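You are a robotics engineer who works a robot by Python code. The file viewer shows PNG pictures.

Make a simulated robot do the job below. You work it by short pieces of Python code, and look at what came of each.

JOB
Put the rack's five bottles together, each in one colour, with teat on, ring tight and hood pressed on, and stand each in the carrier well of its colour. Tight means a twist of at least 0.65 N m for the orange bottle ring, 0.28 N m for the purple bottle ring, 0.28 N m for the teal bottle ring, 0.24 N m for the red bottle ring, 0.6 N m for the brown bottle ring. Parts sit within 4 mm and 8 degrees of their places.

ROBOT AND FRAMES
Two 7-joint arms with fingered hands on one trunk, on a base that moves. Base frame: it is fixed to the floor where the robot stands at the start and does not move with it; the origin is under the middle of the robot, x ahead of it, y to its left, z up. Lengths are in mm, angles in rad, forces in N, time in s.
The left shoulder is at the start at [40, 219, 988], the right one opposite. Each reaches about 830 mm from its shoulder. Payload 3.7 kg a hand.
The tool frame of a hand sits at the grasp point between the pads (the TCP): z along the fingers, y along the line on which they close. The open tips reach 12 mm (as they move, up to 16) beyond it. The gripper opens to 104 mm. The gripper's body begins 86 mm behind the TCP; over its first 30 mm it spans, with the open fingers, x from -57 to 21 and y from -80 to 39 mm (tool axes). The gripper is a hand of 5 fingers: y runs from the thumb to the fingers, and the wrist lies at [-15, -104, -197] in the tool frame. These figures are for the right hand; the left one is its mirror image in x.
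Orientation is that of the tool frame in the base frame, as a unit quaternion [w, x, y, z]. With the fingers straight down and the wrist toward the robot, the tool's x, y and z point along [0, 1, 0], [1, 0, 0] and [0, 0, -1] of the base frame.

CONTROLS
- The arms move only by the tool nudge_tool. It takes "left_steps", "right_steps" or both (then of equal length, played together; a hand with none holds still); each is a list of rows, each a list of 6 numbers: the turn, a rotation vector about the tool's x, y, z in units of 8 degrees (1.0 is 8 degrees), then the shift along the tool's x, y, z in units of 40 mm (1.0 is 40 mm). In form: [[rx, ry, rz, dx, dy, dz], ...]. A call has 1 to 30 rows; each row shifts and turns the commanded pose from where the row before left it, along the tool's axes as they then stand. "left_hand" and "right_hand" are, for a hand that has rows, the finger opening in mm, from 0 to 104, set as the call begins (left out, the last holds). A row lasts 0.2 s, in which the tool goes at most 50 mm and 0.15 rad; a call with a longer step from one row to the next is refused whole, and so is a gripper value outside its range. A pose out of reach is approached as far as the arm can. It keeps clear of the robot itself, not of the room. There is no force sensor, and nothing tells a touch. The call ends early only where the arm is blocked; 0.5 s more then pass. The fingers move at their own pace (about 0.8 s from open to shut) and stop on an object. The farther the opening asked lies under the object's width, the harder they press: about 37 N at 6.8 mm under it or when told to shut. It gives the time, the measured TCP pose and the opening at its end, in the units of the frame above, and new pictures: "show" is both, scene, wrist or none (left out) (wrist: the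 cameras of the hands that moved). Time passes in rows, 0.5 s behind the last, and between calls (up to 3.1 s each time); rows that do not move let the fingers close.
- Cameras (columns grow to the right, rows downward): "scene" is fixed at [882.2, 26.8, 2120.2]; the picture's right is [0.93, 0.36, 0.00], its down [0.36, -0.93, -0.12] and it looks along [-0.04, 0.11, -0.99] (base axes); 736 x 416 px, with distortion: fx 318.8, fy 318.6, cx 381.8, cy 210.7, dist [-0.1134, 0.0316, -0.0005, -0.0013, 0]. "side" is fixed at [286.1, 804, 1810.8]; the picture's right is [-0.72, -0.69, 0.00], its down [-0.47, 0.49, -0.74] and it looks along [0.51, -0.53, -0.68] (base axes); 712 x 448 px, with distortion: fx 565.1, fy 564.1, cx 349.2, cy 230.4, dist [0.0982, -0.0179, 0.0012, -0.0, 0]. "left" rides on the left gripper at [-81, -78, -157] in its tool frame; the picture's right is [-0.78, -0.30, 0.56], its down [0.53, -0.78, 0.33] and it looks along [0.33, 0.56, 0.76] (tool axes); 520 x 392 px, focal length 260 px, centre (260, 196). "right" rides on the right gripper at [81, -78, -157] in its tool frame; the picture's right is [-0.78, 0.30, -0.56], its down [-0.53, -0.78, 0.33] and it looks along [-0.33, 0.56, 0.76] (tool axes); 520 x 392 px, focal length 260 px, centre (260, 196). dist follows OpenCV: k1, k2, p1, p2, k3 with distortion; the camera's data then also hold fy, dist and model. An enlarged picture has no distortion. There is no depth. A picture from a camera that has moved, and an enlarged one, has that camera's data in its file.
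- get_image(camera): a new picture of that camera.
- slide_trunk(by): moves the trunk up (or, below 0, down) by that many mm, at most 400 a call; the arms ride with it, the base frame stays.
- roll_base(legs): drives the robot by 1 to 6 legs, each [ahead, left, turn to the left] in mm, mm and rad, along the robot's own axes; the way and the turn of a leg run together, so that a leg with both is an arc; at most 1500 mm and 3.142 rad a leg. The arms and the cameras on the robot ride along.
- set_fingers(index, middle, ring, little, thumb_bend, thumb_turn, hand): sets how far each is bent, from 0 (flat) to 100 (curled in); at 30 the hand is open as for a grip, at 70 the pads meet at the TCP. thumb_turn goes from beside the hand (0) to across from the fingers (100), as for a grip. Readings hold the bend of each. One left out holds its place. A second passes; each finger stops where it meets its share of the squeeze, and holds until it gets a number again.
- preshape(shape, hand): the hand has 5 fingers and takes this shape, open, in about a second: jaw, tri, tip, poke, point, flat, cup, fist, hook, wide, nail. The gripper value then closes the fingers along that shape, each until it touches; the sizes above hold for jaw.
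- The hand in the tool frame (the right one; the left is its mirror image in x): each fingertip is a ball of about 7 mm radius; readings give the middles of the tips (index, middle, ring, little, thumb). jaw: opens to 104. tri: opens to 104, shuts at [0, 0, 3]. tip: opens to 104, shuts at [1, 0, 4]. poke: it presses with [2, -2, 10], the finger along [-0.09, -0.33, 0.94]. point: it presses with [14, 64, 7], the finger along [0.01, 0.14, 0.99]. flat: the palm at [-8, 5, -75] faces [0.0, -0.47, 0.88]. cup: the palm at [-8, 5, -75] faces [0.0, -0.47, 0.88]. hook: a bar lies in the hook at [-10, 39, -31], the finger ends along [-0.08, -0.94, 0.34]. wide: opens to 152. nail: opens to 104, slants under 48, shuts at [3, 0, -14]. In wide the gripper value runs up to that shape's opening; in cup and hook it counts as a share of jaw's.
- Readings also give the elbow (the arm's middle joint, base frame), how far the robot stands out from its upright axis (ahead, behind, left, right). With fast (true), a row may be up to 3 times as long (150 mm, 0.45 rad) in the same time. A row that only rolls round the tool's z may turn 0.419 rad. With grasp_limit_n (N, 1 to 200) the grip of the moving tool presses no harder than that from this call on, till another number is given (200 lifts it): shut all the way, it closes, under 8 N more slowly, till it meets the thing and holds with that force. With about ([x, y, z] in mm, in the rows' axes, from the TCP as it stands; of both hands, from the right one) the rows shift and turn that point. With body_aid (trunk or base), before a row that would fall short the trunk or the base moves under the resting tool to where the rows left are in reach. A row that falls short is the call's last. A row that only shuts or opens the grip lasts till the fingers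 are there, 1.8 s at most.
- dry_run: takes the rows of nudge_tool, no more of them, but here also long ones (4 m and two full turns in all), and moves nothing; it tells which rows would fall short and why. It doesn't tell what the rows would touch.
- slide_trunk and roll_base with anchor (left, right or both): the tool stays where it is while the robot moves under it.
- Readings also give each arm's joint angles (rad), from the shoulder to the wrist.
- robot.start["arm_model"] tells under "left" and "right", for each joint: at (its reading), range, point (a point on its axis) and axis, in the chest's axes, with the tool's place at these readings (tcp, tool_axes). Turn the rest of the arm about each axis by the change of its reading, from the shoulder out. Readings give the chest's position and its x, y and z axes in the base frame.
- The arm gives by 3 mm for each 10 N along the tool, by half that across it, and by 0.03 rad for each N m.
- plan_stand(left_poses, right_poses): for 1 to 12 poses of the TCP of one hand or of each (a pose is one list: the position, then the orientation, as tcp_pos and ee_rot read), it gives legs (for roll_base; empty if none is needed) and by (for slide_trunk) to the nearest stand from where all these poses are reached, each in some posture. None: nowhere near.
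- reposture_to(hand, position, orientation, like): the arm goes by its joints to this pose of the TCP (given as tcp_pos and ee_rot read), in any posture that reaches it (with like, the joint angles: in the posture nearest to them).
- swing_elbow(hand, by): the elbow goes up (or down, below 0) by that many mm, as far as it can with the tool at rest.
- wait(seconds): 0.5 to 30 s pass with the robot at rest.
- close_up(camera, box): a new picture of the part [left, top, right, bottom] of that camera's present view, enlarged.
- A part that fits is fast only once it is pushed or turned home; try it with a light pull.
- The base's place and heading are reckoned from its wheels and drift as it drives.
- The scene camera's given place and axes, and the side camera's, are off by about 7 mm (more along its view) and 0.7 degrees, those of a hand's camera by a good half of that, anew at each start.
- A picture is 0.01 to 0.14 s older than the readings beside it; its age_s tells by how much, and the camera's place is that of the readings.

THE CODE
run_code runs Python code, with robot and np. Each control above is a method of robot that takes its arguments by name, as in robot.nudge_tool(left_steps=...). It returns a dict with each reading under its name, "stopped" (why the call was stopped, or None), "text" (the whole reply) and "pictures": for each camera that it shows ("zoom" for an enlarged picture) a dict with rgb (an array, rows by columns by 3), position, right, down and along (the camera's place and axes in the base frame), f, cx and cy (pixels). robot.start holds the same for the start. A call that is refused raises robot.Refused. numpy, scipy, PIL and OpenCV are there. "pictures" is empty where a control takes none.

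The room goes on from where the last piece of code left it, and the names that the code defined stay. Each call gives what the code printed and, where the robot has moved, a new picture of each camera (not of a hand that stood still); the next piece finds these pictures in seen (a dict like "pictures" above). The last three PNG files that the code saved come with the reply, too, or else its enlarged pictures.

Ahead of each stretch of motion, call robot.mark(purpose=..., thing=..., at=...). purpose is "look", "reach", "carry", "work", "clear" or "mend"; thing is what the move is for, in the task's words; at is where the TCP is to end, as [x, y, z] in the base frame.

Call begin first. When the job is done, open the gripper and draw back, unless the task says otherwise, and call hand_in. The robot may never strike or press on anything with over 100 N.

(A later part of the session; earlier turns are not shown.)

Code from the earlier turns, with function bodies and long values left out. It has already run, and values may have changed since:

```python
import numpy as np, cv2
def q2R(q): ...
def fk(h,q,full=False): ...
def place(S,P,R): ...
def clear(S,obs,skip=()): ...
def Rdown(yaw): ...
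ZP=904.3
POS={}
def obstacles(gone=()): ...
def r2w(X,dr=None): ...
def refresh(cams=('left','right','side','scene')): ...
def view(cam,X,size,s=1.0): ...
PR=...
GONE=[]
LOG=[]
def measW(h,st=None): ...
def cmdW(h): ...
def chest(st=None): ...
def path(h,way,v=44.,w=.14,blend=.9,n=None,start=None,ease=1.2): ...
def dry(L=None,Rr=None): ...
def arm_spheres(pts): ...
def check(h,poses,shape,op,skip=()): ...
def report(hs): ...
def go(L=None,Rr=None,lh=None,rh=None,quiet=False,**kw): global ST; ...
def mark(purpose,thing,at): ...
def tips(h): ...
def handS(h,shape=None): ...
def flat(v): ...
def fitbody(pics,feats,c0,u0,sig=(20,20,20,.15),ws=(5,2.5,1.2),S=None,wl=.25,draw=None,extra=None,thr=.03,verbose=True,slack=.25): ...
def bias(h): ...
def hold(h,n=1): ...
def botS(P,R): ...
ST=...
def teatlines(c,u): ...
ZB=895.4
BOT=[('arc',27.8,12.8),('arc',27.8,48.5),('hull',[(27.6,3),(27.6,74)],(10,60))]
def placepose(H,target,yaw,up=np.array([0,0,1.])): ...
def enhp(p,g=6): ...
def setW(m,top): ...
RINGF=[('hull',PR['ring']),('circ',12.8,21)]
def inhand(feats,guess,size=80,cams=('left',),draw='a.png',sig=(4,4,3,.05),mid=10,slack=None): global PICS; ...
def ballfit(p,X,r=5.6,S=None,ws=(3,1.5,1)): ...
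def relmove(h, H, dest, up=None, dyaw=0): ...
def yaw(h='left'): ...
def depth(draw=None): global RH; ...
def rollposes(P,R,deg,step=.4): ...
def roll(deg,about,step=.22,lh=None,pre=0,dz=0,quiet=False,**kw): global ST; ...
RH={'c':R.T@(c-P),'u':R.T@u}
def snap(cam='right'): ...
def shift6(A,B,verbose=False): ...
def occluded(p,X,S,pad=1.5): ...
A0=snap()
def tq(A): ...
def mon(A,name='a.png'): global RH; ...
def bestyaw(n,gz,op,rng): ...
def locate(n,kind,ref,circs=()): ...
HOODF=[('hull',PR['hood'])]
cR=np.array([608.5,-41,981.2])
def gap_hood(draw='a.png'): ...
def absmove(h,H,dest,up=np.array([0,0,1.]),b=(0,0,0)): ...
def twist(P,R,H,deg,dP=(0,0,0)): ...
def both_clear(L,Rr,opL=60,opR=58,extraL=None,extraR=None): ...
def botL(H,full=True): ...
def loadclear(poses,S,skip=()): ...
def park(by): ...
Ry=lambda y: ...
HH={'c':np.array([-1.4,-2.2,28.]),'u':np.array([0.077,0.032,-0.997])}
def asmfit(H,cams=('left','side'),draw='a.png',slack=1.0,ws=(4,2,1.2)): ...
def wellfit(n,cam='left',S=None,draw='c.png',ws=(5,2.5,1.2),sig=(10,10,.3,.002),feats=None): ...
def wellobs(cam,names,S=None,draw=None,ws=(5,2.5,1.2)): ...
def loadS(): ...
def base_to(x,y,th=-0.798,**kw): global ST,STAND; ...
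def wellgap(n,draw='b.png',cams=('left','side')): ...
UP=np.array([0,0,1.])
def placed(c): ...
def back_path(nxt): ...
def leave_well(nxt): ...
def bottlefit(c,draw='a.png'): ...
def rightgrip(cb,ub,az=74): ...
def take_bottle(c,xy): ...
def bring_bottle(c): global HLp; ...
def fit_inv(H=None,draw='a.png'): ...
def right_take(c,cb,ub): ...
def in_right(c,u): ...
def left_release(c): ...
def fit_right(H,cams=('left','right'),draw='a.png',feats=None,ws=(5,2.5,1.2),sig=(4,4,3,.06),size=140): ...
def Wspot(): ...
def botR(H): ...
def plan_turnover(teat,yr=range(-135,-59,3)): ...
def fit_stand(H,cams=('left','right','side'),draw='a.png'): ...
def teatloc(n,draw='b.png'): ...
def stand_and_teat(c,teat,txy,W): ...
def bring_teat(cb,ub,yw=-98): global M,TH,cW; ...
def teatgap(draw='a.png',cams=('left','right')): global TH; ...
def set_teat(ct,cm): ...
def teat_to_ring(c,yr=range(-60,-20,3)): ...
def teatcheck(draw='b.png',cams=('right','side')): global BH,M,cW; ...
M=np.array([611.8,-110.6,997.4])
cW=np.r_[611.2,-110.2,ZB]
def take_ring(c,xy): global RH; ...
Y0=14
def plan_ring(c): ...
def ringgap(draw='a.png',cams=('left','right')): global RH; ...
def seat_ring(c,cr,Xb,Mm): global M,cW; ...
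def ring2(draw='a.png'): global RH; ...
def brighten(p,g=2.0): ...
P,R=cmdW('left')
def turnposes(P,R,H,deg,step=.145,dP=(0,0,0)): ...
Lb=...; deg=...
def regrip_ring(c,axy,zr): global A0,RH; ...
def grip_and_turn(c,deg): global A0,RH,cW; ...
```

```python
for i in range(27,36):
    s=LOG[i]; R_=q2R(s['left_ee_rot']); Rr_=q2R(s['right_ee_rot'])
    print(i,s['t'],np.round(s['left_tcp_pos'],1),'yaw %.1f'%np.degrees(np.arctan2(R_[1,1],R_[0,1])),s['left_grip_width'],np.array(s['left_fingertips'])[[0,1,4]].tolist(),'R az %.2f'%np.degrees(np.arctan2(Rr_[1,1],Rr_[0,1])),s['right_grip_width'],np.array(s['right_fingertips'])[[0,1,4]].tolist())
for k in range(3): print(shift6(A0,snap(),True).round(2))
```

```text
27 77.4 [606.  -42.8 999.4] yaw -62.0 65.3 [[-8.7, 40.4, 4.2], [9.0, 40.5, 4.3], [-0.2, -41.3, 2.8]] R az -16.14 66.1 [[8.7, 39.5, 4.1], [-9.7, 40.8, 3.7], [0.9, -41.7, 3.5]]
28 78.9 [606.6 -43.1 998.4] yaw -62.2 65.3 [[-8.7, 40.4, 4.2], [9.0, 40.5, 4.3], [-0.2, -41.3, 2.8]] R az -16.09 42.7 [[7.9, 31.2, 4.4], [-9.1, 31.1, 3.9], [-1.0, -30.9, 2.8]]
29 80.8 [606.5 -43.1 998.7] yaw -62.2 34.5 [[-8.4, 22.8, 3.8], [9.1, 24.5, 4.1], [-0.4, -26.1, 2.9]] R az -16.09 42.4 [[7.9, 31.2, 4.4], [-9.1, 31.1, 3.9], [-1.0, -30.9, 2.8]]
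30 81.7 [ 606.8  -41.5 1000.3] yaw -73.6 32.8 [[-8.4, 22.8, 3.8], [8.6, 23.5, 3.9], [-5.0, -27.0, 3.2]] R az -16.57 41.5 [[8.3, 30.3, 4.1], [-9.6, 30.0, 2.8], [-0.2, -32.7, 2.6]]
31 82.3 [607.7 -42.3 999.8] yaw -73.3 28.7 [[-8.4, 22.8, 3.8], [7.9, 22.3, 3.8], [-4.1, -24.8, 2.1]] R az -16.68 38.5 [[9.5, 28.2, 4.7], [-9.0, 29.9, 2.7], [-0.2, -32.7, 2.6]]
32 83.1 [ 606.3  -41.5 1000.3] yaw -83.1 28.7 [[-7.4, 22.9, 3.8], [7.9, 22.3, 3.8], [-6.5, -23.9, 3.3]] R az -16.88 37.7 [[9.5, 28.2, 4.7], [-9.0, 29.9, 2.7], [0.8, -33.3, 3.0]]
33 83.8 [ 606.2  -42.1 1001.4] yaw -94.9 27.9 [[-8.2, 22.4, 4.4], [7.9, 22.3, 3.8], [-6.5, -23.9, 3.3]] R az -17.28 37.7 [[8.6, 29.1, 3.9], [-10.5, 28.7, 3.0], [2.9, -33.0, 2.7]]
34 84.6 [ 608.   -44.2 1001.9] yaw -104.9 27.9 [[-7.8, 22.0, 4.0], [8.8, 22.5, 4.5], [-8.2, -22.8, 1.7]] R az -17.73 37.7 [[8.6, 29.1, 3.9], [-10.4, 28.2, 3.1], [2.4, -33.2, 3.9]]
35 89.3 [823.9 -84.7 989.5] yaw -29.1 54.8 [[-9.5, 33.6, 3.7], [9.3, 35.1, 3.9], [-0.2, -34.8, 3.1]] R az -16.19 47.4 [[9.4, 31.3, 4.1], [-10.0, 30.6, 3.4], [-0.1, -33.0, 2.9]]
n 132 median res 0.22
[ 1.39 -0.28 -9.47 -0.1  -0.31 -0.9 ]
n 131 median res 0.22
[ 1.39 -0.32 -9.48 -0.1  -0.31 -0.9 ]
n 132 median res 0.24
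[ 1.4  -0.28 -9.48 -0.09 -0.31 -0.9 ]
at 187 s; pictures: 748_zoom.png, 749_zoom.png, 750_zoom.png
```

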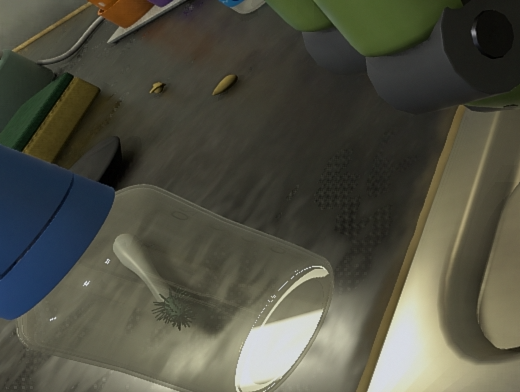

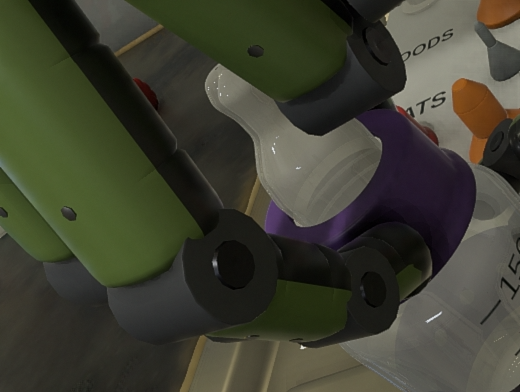

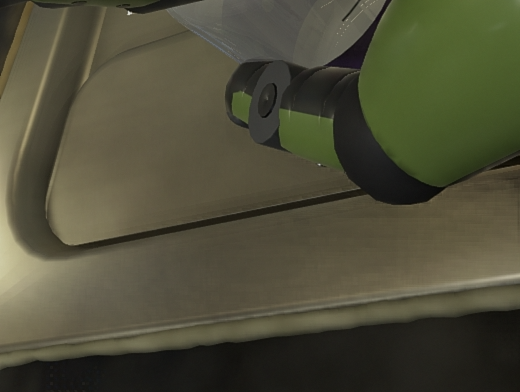

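```python
def tighten(c,deg,shift=0.):
    P,R=cmdW('left'); H={'c':RH['c']}
    L=[twist(P,R,H,deg*t,R[:,0]*shift*t) for t in ((.5,1) if deg<=16 else (.25,.5,.75,1))]
    mark('work',c+' ring',L[-1][0]); go(L,quiet=True); report(['left','right']); return mon(A0)
x=tighten('purple',8,-.5)
```

```text
t 187.5 stopped None chest z 1219.1
  left [ 607.6 -117.1  999.8] err [ 1.9 -3.8  4.5] rot err mrad [-8.  4. 24.] grip 28.9 q [ 1.66  0.68 -1.79  1.38  2.29 -1.63 -1.91] elbow [ 656.  132. 1238.]
  right [ 610.1 -112.5  947.9] err [0.4 1.3 1.1] rot err mrad [ -1.  -5. -18.] grip 38.4 q [ 0.7   0.15 -1.01  1.4  -1.64  0.6  -2.69] elbow [ 156. -289.  986.]
twist 0.42 right gives [  1.6  -5.5 -12.7] [ 0.1  1.  -0.4] ring [ 610.4 -108.   981.3] [0.002 0.015 1.   ] in hand [-9.6 -0.8 18.5]
  L [[-7.9, 25.2, 4.4], [9.1, 19.7, 3.4], [-3.4, -24.7, 3.5]] R [[8.2, 30.1, 4.4], [-8.9, 30.0, 3.8], [1.7, -31.5, 3.6]]
at 188 s; pictures: scene, left, side, a.png
```

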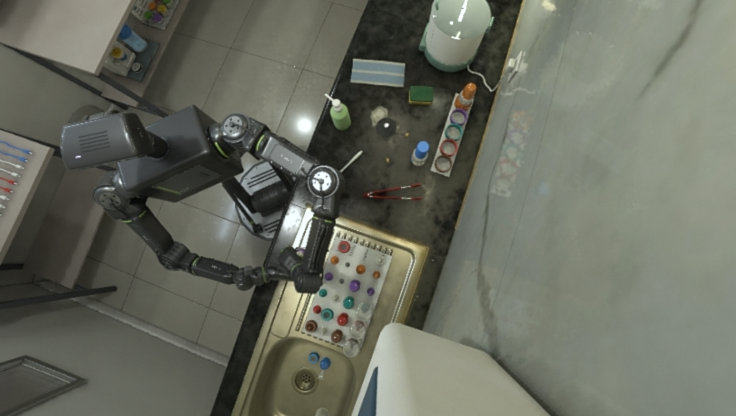

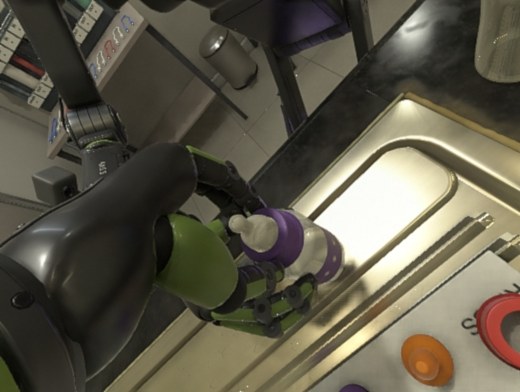

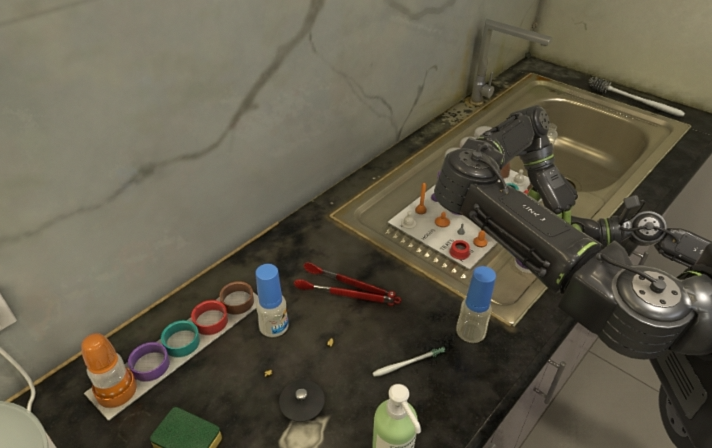

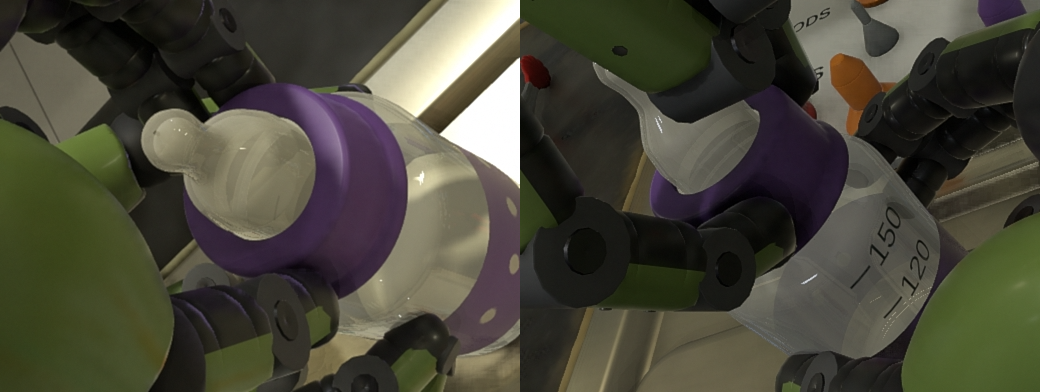

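```python
def yawu():
    y=yaw(); return y-360 if y>60 else y
def ring_to_hood(c,yr=range(-70,-10,3)):
    global cR
    P,R=measW('left'); cR=P+R@RH['c']; setW(M,39)
    P,R=cmdW('left'); mark('clear',c+' ring',np.r_[P[:2],1054]); y0=yawu()
    T0=np.r_[cR[:2],1054.]
    go(hold('left',2)+path('left',[(np.r_[cR[:2],P[2]+12],R,10),(T0,Rdown(y0+10))],v=20),hold('right',1),lh=58,grasp_limit_n=26,quiet=True)
    n='hood_'+c; y=bestyaw(n,27,55,yr); P,R=cmdW('left'); T=np.r_[POS[n],990.]; y0=yawu()
    way=[(np.r_[(P+(T-P)*t)[:2],z],Rdown(y0+(y-y0)*s)) for t,z,s in ((.3,1062,.3),(.62,1060,.6),(.95,1035,.92))]+[(T,Rdown(y),20)]
    L=path('left',way,v=30,w=.143,blend=1.8); check('left',L,'tri',58); both_clear(L,None,58,45); assert dry(L)
    mark('reach',c+' hood',T); go(L,lh=55); print(tips('right')[[0,1,4]].tolist())
    return locate('H'+c,'hood',24)
hxy=ring_to_hood('purple')
def standcheck(draw='b.png',cams=('right','side')):
    refresh(cams); S=np.vstack([handS('left'),handS('right'),arm_spheres(r2w(fk('left',np.array(ST['left_joint angles']),True)[2]@chest()[1].T+chest()[0]))])
    ft=BOT+[('hull',[(r,z+85.6) for r,z in PR['ring']])]
    cb,ub=fitbody([view(cam,cW+[0,0,75],150,1.4) for cam in cams],ft,np.r_[cR[:2],ZB],UP,sig=(3,3,.7,.03),S=S,ws=(4,2,1.2),slack=.7,draw=draw); return cb,ub
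cb,ub=standcheck()
```

```text
hood_purple yaw -28 clear 8.1
left 22 rows; clear (10.2, 'work', 2) over top 74 arm 120.4 ik err 0.000 margin 0.23 q [ 1.96  0.73 -2.34  1.43  1.29 -0.78  1.21] elbow [ 652.  166. 1302.]
between hands min 63 at 4 [72, 72, 67, 64, 63, 65, 69, 72, 76, 84, 93, 104]
dry: every row is in reach
t 195.0 stopped None chest z 1218.9
  left [ 829.6 -152.3  992.5] err [ 1.8 -0.9  2.5] rot err mrad [1. 3. 4.] grip 53.9 q [ 1.87  0.8  -2.14  1.44  1.21 -0.9   1.16] elbow [ 655.  179. 1278.]
[[10.0, 31.9, 3.4], [-8.1, 31.8, 3.5], [1.3, -31.1, 3.4]]
Hpurple [ 827.5 -152.   927.1] vs map [-0.3 -0.6] good 0.96
fit [ 614.4 -107.7  894.8] axis [-0.03, -0.031, 0.999] sd [0.7 0.7 0.5] [0.3 0.3] feat(pic,j,n,good,bias) [(0, 1, 20, 18, -0.09), (0, 2, 16, 13, -0.07), (0, 3, 99, 85, 0.03)]
at 195 s; pictures: scene, right, left, side, a.png, b.png
```

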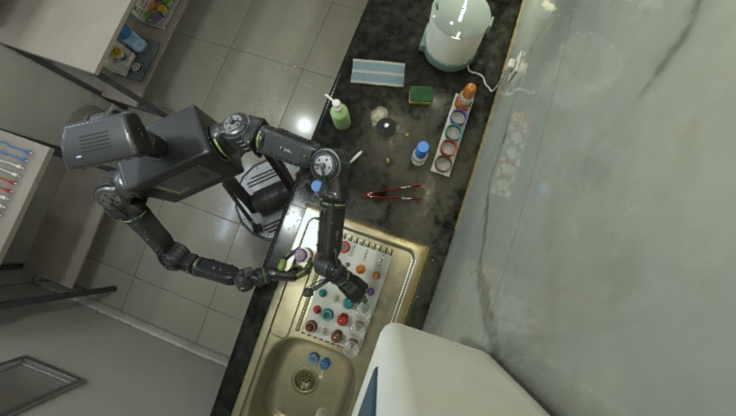

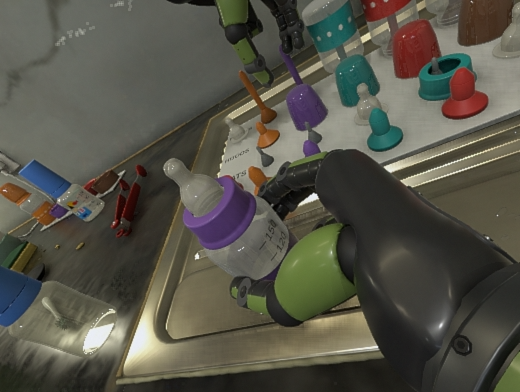

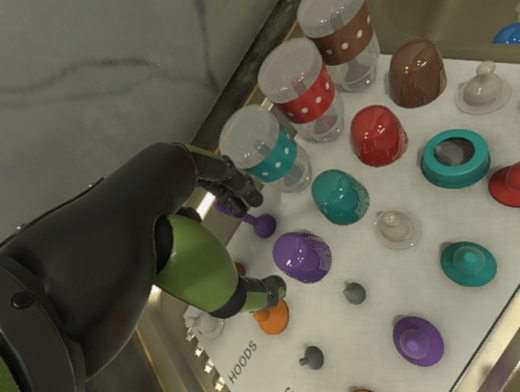

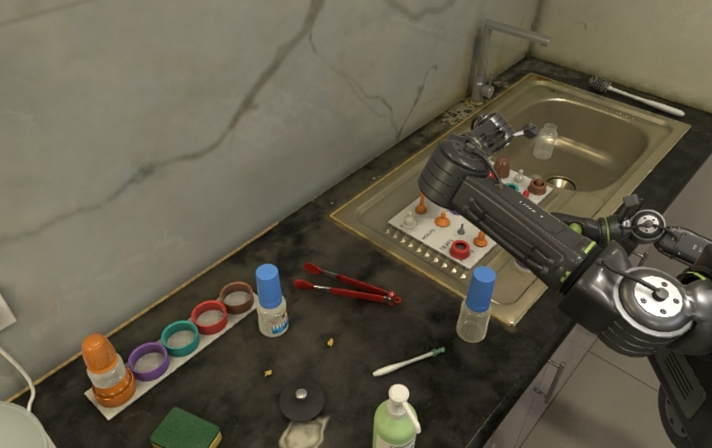

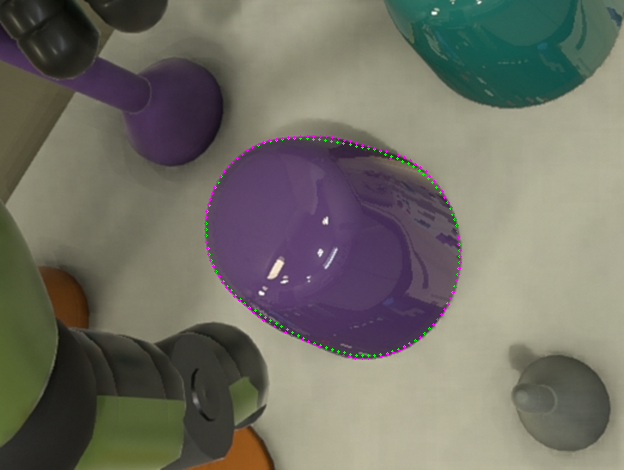

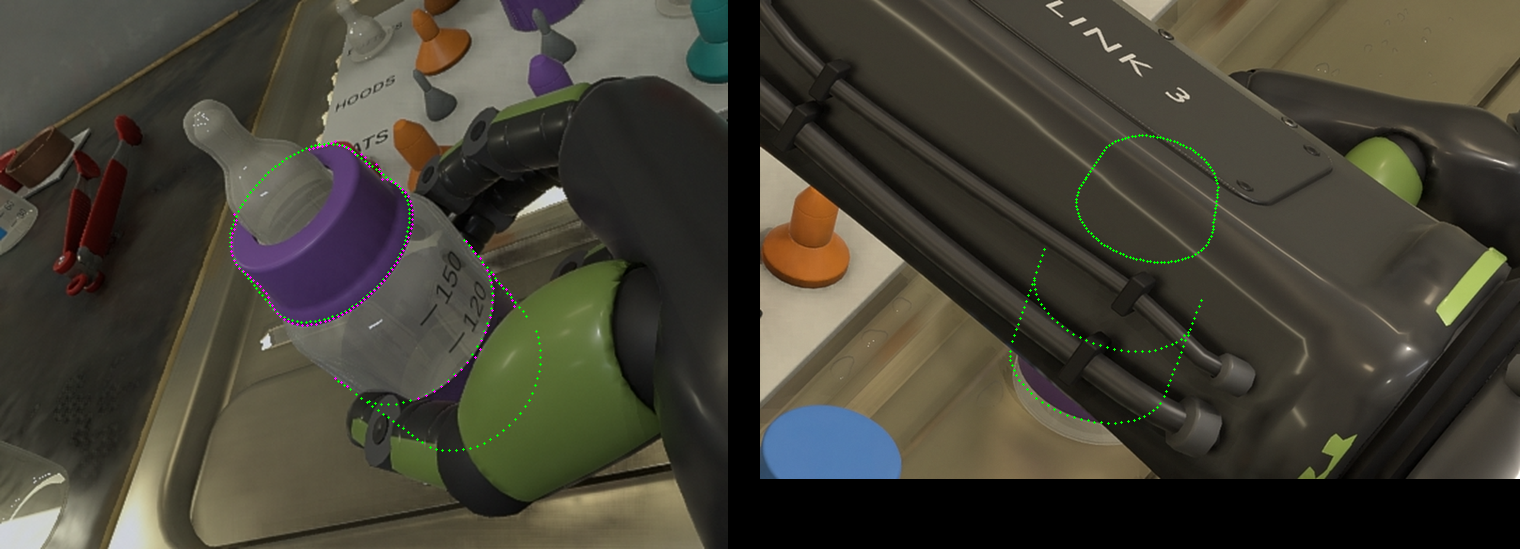

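```python
cR=np.array([611.5,-110.5,981.2])
def take_hood(c,xy):
    global HH
    p,r=cmdW('left'); G=np.r_[xy,ZP+27]-bias('left')*.6
    L=path('left',[(G+[0,0,30],r,20),(G,r,12)]); check('left',L,'tri',55,skip=['hood_'+c,'hpeg_'+c])
    mark('reach',c+' hood',G); go(L)
    go(hold('left',1),lh=0,grasp_limit_n=12,quiet=True); print(ST['t'],ST['left_grip_width'],tips('left')[[0,1,4]].tolist()); GONE.append('hood_'+c)
    P,R=measW('left'); HH=inhand(HOODF,{'c':R.T@(np.r_[xy,ZP]-P),'u':np.array([0,0,-1.])},sig=(3,3,.7,.03),size=90,mid=22)
def bring_hood(c,yw=-72):
    P,R=cmdW('left'); Pe,Re=placepose(HH,cR+[0,0,27],yw); d=flat(Pe-P); D=np.linalg.norm((Pe-P)[:2]); y0=yaw()
    Ry=lambda y:placepose(HH,M,y)[1]
    L=path('left',[(P+[0,0,12],R,12),(P+[0,0,54],R,25),(np.r_[(P+d*D*.35)[:2],1050],Ry(y0+(yw-y0)*.4)),(np.r_[(Pe-d*40)[:2],1078],Ry(y0+(yw-y0)*.9)),(np.r_[Pe[:2],1078],Re,22),(Pe,Re,13)],v=36,w=.13,blend=1.2)
    check('left',L[4:],'tri',40); both_clear(L,None,40,48)
    Sr=np.array([[*(HH['c']+[19.5*np.cos(a),19.5*np.sin(a),-3]),3] for a in np.arange(0,6.28,.3)]); o=obstacles(GONE)
    print('hood clear',[round(clear(place(Sr,*p),o)[0]) for p in L]); assert dry(L)
    mark('carry',c+' hood',Pe); go(L)
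take_hood('purple',hxy); bring_hood('purple'); ch,uh,cr=gap_hood()
```

```text
left 6 rows; clear (8.8, 'bottle_teal', 1) over top 12 arm 97.7 ik err 0.001 margin 0.40 q [ 1.74  0.77 -2.17  1.41  1.1  -0.8   1.27] elbow [ 663.  166. 1248.]
t 196.6 stopped None chest z 1220.7
  left [ 828.1 -151.3  929.8] err [1.7 0.2 0.8] rot err mrad [-1.  2.  4.] grip 53.9 q [ 1.74  0.77 -2.16  1.4   1.1  -0.8   1.26] elbow [ 658.  163. 1249.]
198.1 37.3 [[-9.7, 24.4, 4.3], [8.2, 24.5, 4.1], [0.9, -26.4, 2.9]]
fit [ 827.5 -153.6  904.2] axis [0.021, 0.017, 1.0] sd [0.3 0.3 0.5] [0.5 0.9] feat(pic,j,n,good,bias) [(0, 0, 104, 94, 0.03)]
in hand [-2.3  0.7 25.6] [ 0.023  0.01  -1.   ]
left 11 rows; clear (6.1, 'work', 9) over top 106 arm 128.4 ik err 0.000 margin 0.30 q [ 2.08  1.09 -2.13  2.21  1.21 -0.86  0.8 ] elbow [ 647.  277. 1290.]
between hands min 46 at 14 [113, 121, 129, 122, 112, 105, 97, 90, 85, 81, 78, 69]
hood clear [-3, 4, 7, 28, 55, 80, 79, 46, 20, 16, 14, 5, 3, 3, 3]
dry: every row is in reach
t 201.4 stopped None chest z 1220.6
  left [ 614.8 -110.3 1036. ] err [ 1.9 -1.1  2.2] rot err mrad [2. 2. 5.] grip 37.0 q [ 2.06  1.1  -2.09  2.2   1.23 -0.88  0.78] elbow [ 642.  277. 1287.]
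fit [ 614.2 -110.9 1007.9] axis [0.03, 0.019, 0.999] sd [0.5 0.5 0.4] [0.4 0.4] feat(pic,j,n,good,bias) [(0, 0, 100, 71, 0.16), (1, 0, 104, 86, -0.03)]
fit [ 610.3 -110.9  980.4] axis [0.004, 0.001, 1.0] sd [0.5 0.5 0.6] [0.5 0.5] feat(pic,j,n,good,bias) [(0, 0, 66, 66, 0.02), (1, 0, 65, 58, -0.03)]
hood - ring [ 3.9 -0.1 27.6] in hand [-1.3  0.3 28. ]
at 201 s; pictures: scene, left, side, a.png, b.png
```

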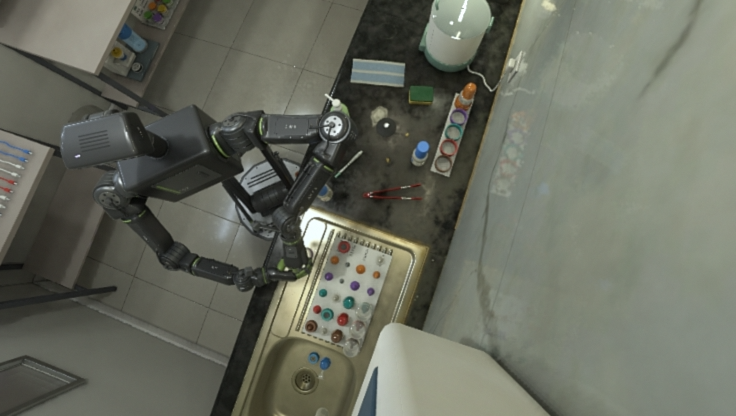

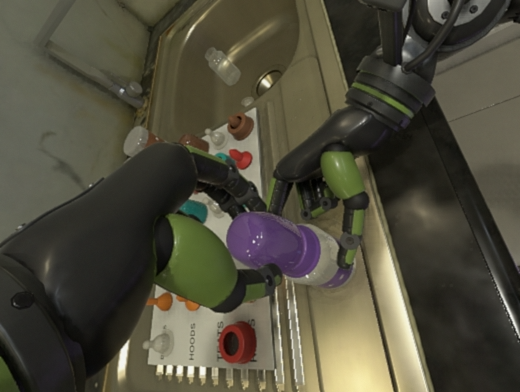

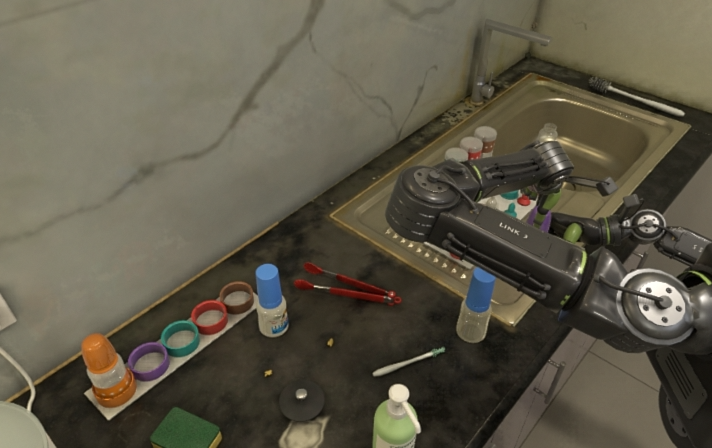

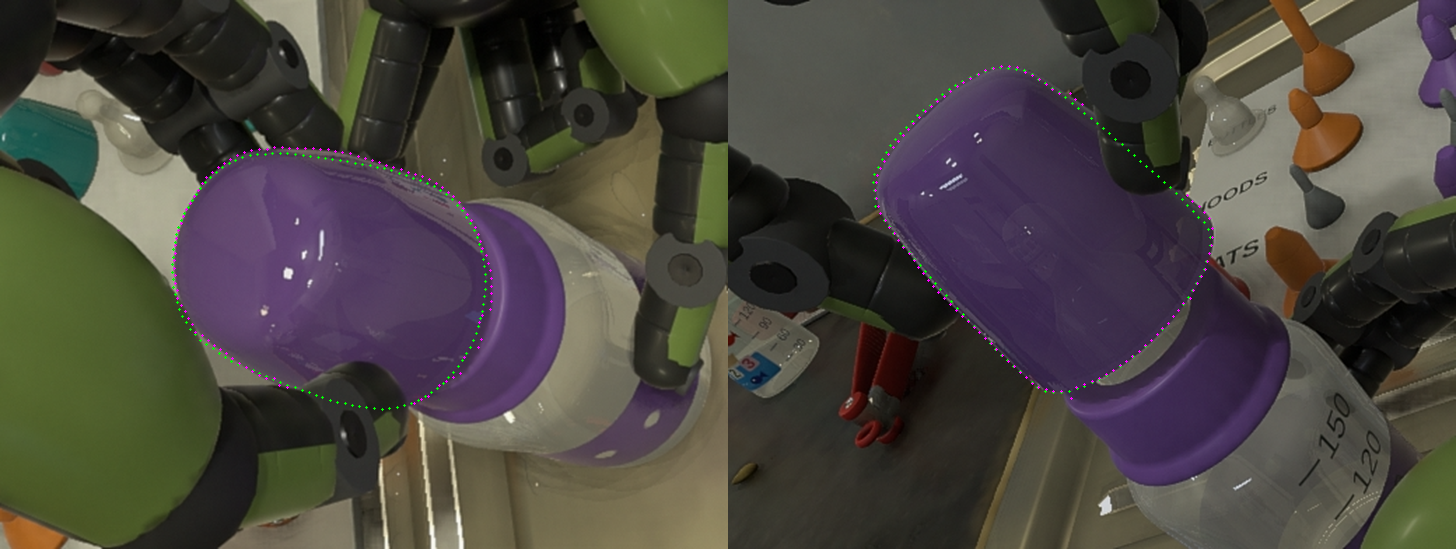

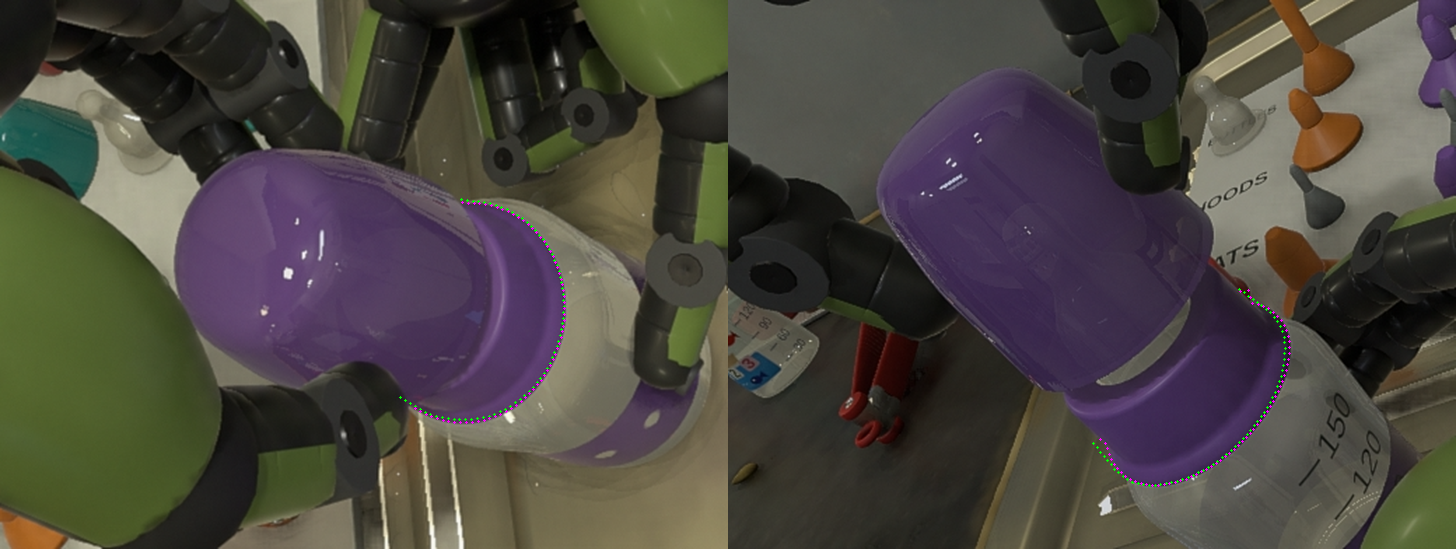

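```python
HOFF=np.array([-0.4,-0.3,0]); UH=np.array([0.015,0.008,1.]); UH/=np.linalg.norm(UH)
def hood_align(c,ch,cr,h=23.):
    global cR
    cR=cr.copy(); P1,R1=relmove('left',HH,cr+HOFF+[0,0,h],UH)
    mark('carry',c+' hood',P1); go(path('left',[(P1,R1,3.5)],w=.02)); return gap_hood()
ch,uh,cr=hood_align('purple',ch,cr)
```

```text
t 202.4 stopped None chest z 1220.6
  left [ 609.1 -111.2 1031.8] err [ 0.9 -1.5  2.6] rot err mrad [-6.  6.  5.] grip 37.0 q [ 2.05  1.09 -2.09  2.22  1.19 -0.89  0.82] elbow [ 643.  272. 1284.]
fit [ 609.  -111.2 1003.3] axis [0.012, 0.017, 1.0] sd [0.4 0.5 0.4] [0.4 0.5] feat(pic,j,n,good,bias) [(0, 0, 91, 72, 0.05), (1, 0, 104, 82, 0.04)]
fit [ 610.8 -110.1  979.7] axis [0.005, 0.001, 1.0] sd [0.6 0.5 0.7] [0.5 0.5] feat(pic,j,n,good,bias) [(0, 0, 57, 55, 0.03), (1, 0, 65, 60, -0.01)]
hood - ring [-1.7 -1.1 23.6] in hand [-1.  -0.2 28.5]
at 202 s; pictures: scene, left, side, a.png, b.png
```

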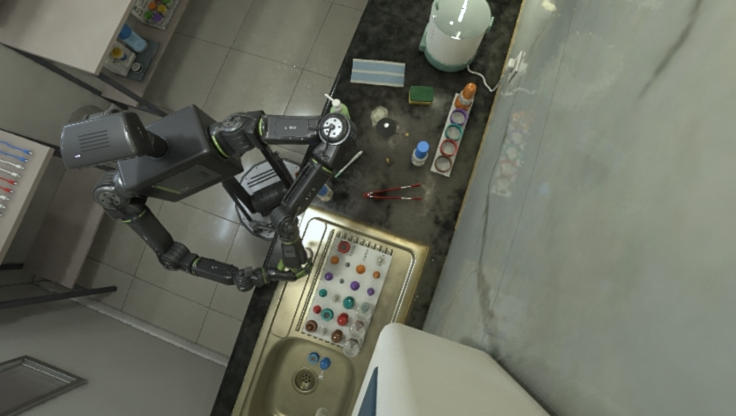

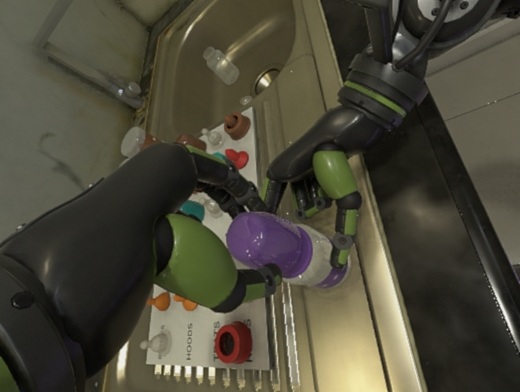

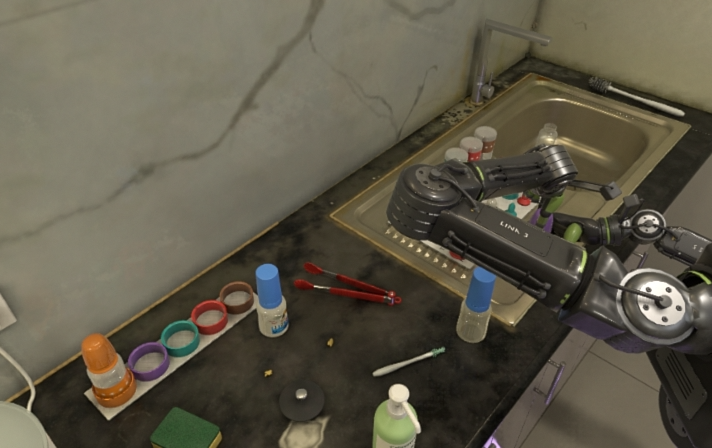

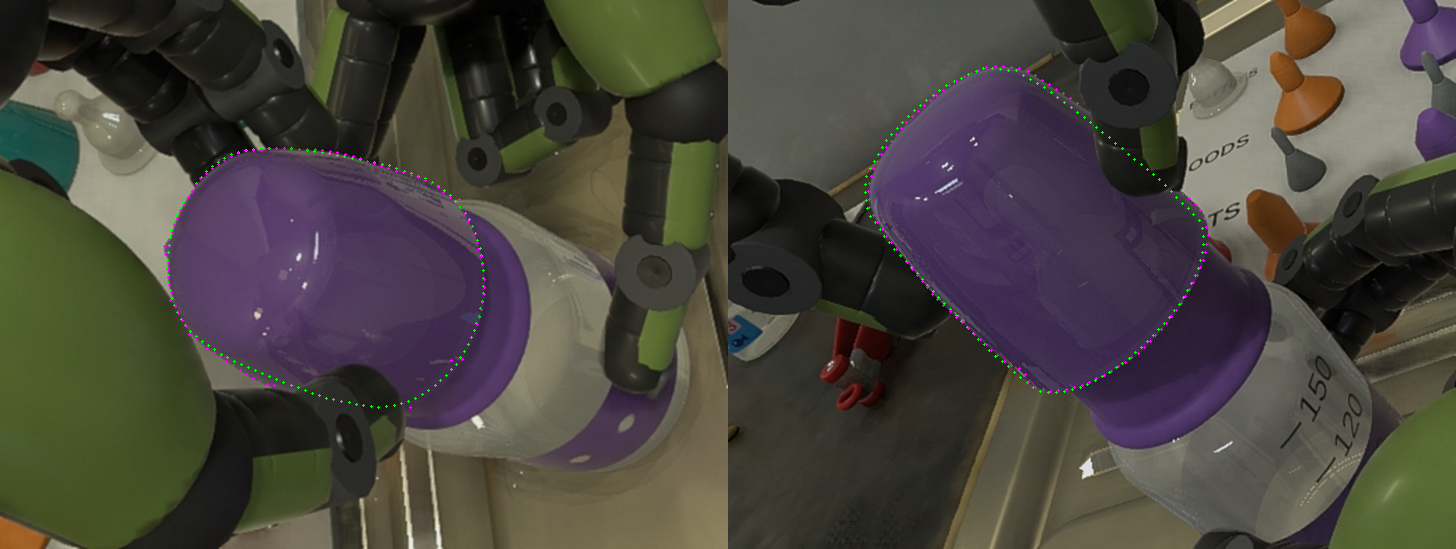

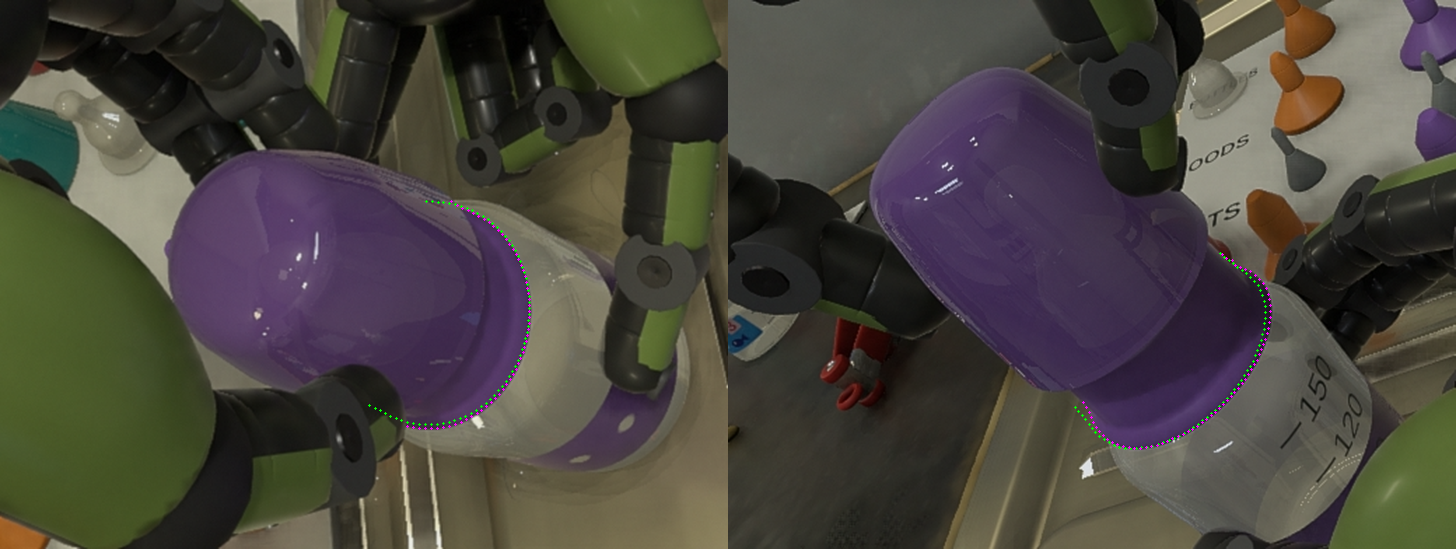

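```python
def hood_twist(c,ch,cr,k=.8,deg=24,to=17.):
    P,R=cmdW('left'); d=(cr+HOFF-ch)*k; h=(ch-cr)[2]; d[2]=0
    L=[(P+d*.6-[0,0,(h-21.8)*.4],R),(P+d-[0,0,h-21.8],R)]
    Pa=L[-1][0]
    for t,s in ((.1,.25),(.3,.55),(.55,.8),(.8,1),(1,1)): L.append(twist(Pa,R,HH,deg*t,(0,0,-(21.8-to)*s)))
    mark('work',c+' hood',L[-1][0]); go(L,quiet=True); report(['left','right']); return gap_hood()
ch,uh,cr=hood_twist('purple',ch,cr)
```

```text
t 204.5 stopped None chest z 1218.5
  left [ 610.9 -111.4 1026.2] err [ 1.7 -2.4  3.5] rot err mrad [2. 0. 7.] grip 37.3 q [ 2.04  1.12 -2.11  2.09  1.61 -0.73  0.05] elbow [ 644.  280. 1279.]
  right [ 609.8 -112.8  947.4] err [0.1 1.  0.6] rot err mrad [-2.  1. -1.] grip 41.6 q [ 0.71  0.15 -1.    1.38 -1.61  0.62 -2.72] elbow [ 160. -290.  987.]
fit [ 611.  -110.6  997. ] axis [0.008, 0.02, 1.0] sd [0.5 0.6 0.5] [0.6 0.4] feat(pic,j,n,good,bias) [(0, 0, 82, 61, 0.09), (1, 0, 90, 72, 0.02)]
fit [ 611.1 -110.4  979.8] axis [0.005, 0.001, 1.0] sd [0.6 0.5 0.7] [0.5 0.5] feat(pic,j,n,good,bias) [(0, 0, 57, 55, 0.03), (1, 0, 64, 59, 0.01)]
hood - ring [-0.1 -0.3 17.2] in hand [-1.1 -0.8 29.2]
at 204 s; pictures: scene, left, side, a.png, b.png
```

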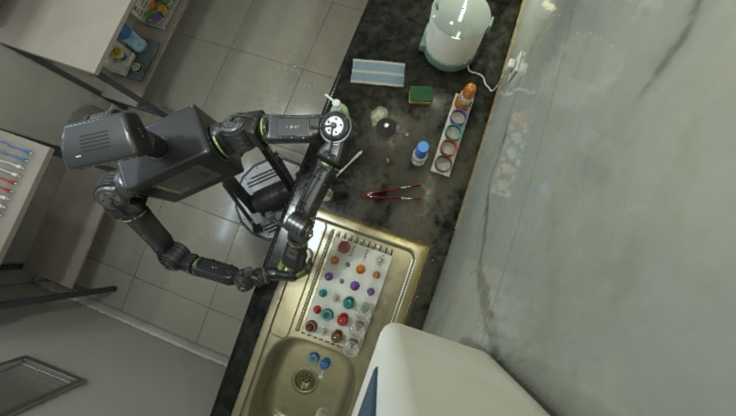

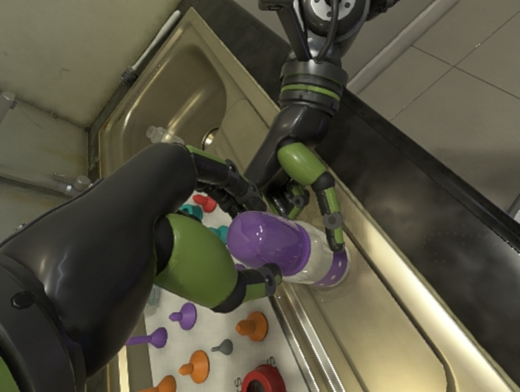

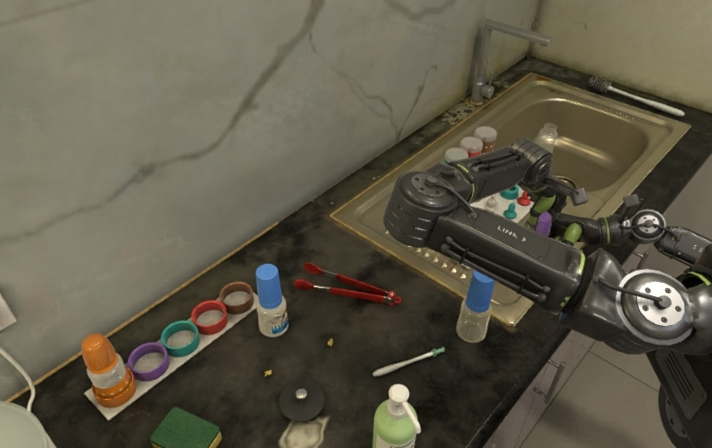

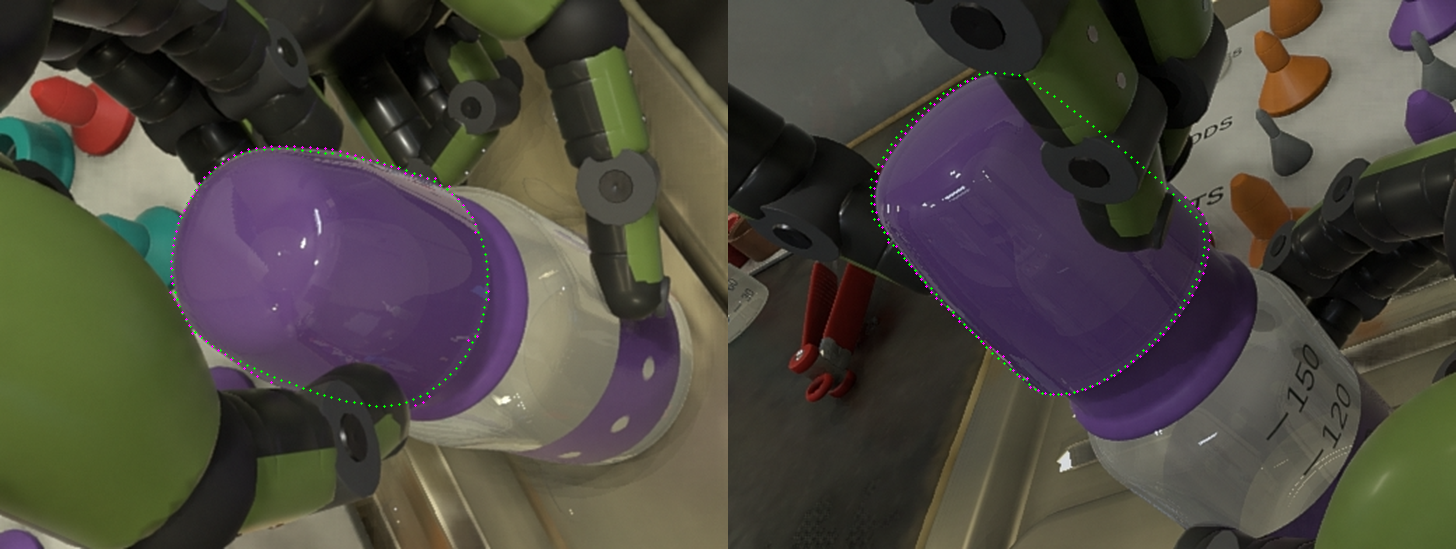

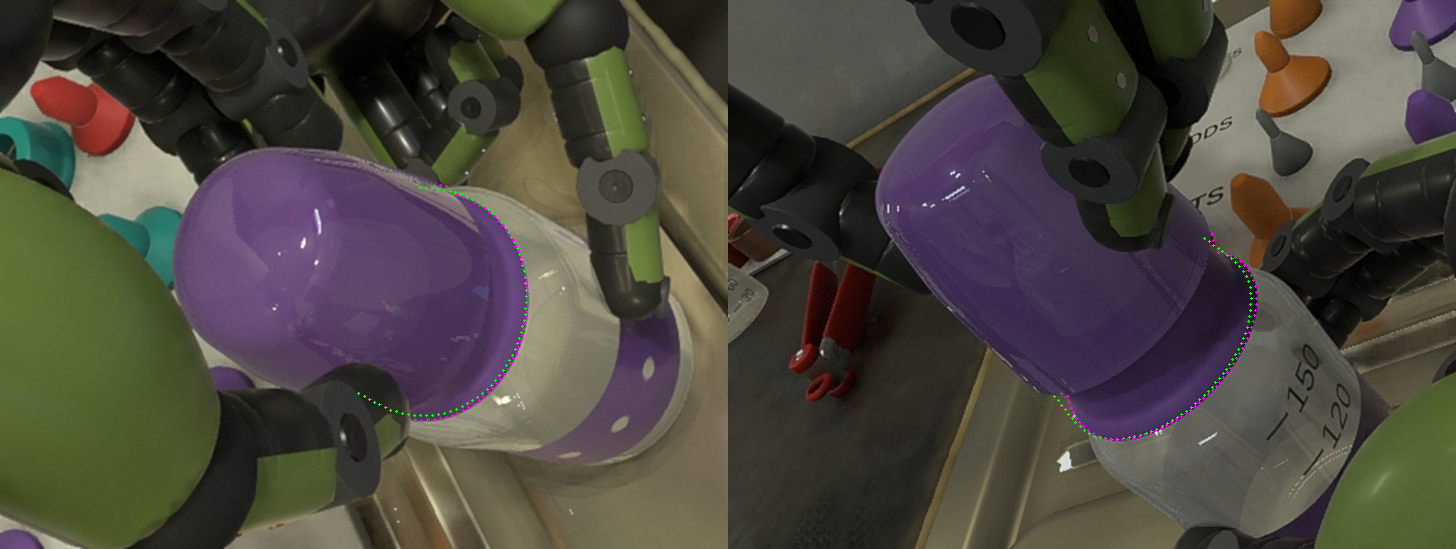

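```python
def hood_press(c,ch,cr,f=9.):
    global Ppre
    P,R=cmdW('left'); Ppre=P-[0,0,(ch-cr)[2]-14.4]; T=Ppre-[0,0,f]
    mark('work',c+' hood',T); go(hold('left',1)+path('left',[(T,R,4)],blend=.6,ease=.8),quiet=True,grasp_limit_n=26); report(['left','right']); return gap_hood()
ch,uh,cr=hood_press('purple',ch,cr)
```

```text
t 205.7 stopped None chest z 1218.2
  left [ 610.  -110.3 1021.1] err [ 0.8 -1.3 10.2] rot err mrad [-7. -1.  6.] grip 33.4 q [ 2.02  1.11 -2.11  2.08  1.59 -0.71  0.06] elbow [ 641.  282. 1274.]
  right [ 608.4 -112.8  948. ] err [-1.3  1.   1.2] rot err mrad [-2.  3. -2.] grip 41.6 q [ 0.71  0.15 -1.    1.38 -1.61  0.62 -2.72] elbow [ 160. -290.  987.]
fit [ 610.1 -112.2  994.2] axis [0.015, 0.022, 1.0] sd [0.5 0.6 0.5] [0.5 0.5] feat(pic,j,n,good,bias) [(0, 0, 79, 59, 0.17), (1, 0, 90, 74, -0.0)]
fit [ 610.2 -111.6  979.8] axis [0.005, 0.002, 1.0] sd [0.6 0.5 0.7] [0.5 0.5] feat(pic,j,n,good,bias) [(0, 0, 54, 52, 0.04), (1, 0, 64, 60, 0.05)]
hood - ring [-0.1 -0.6 14.4] in hand [-0.8  1.7 26.9]
at 206 s; pictures: scene, left, side, a.png, b.png
```

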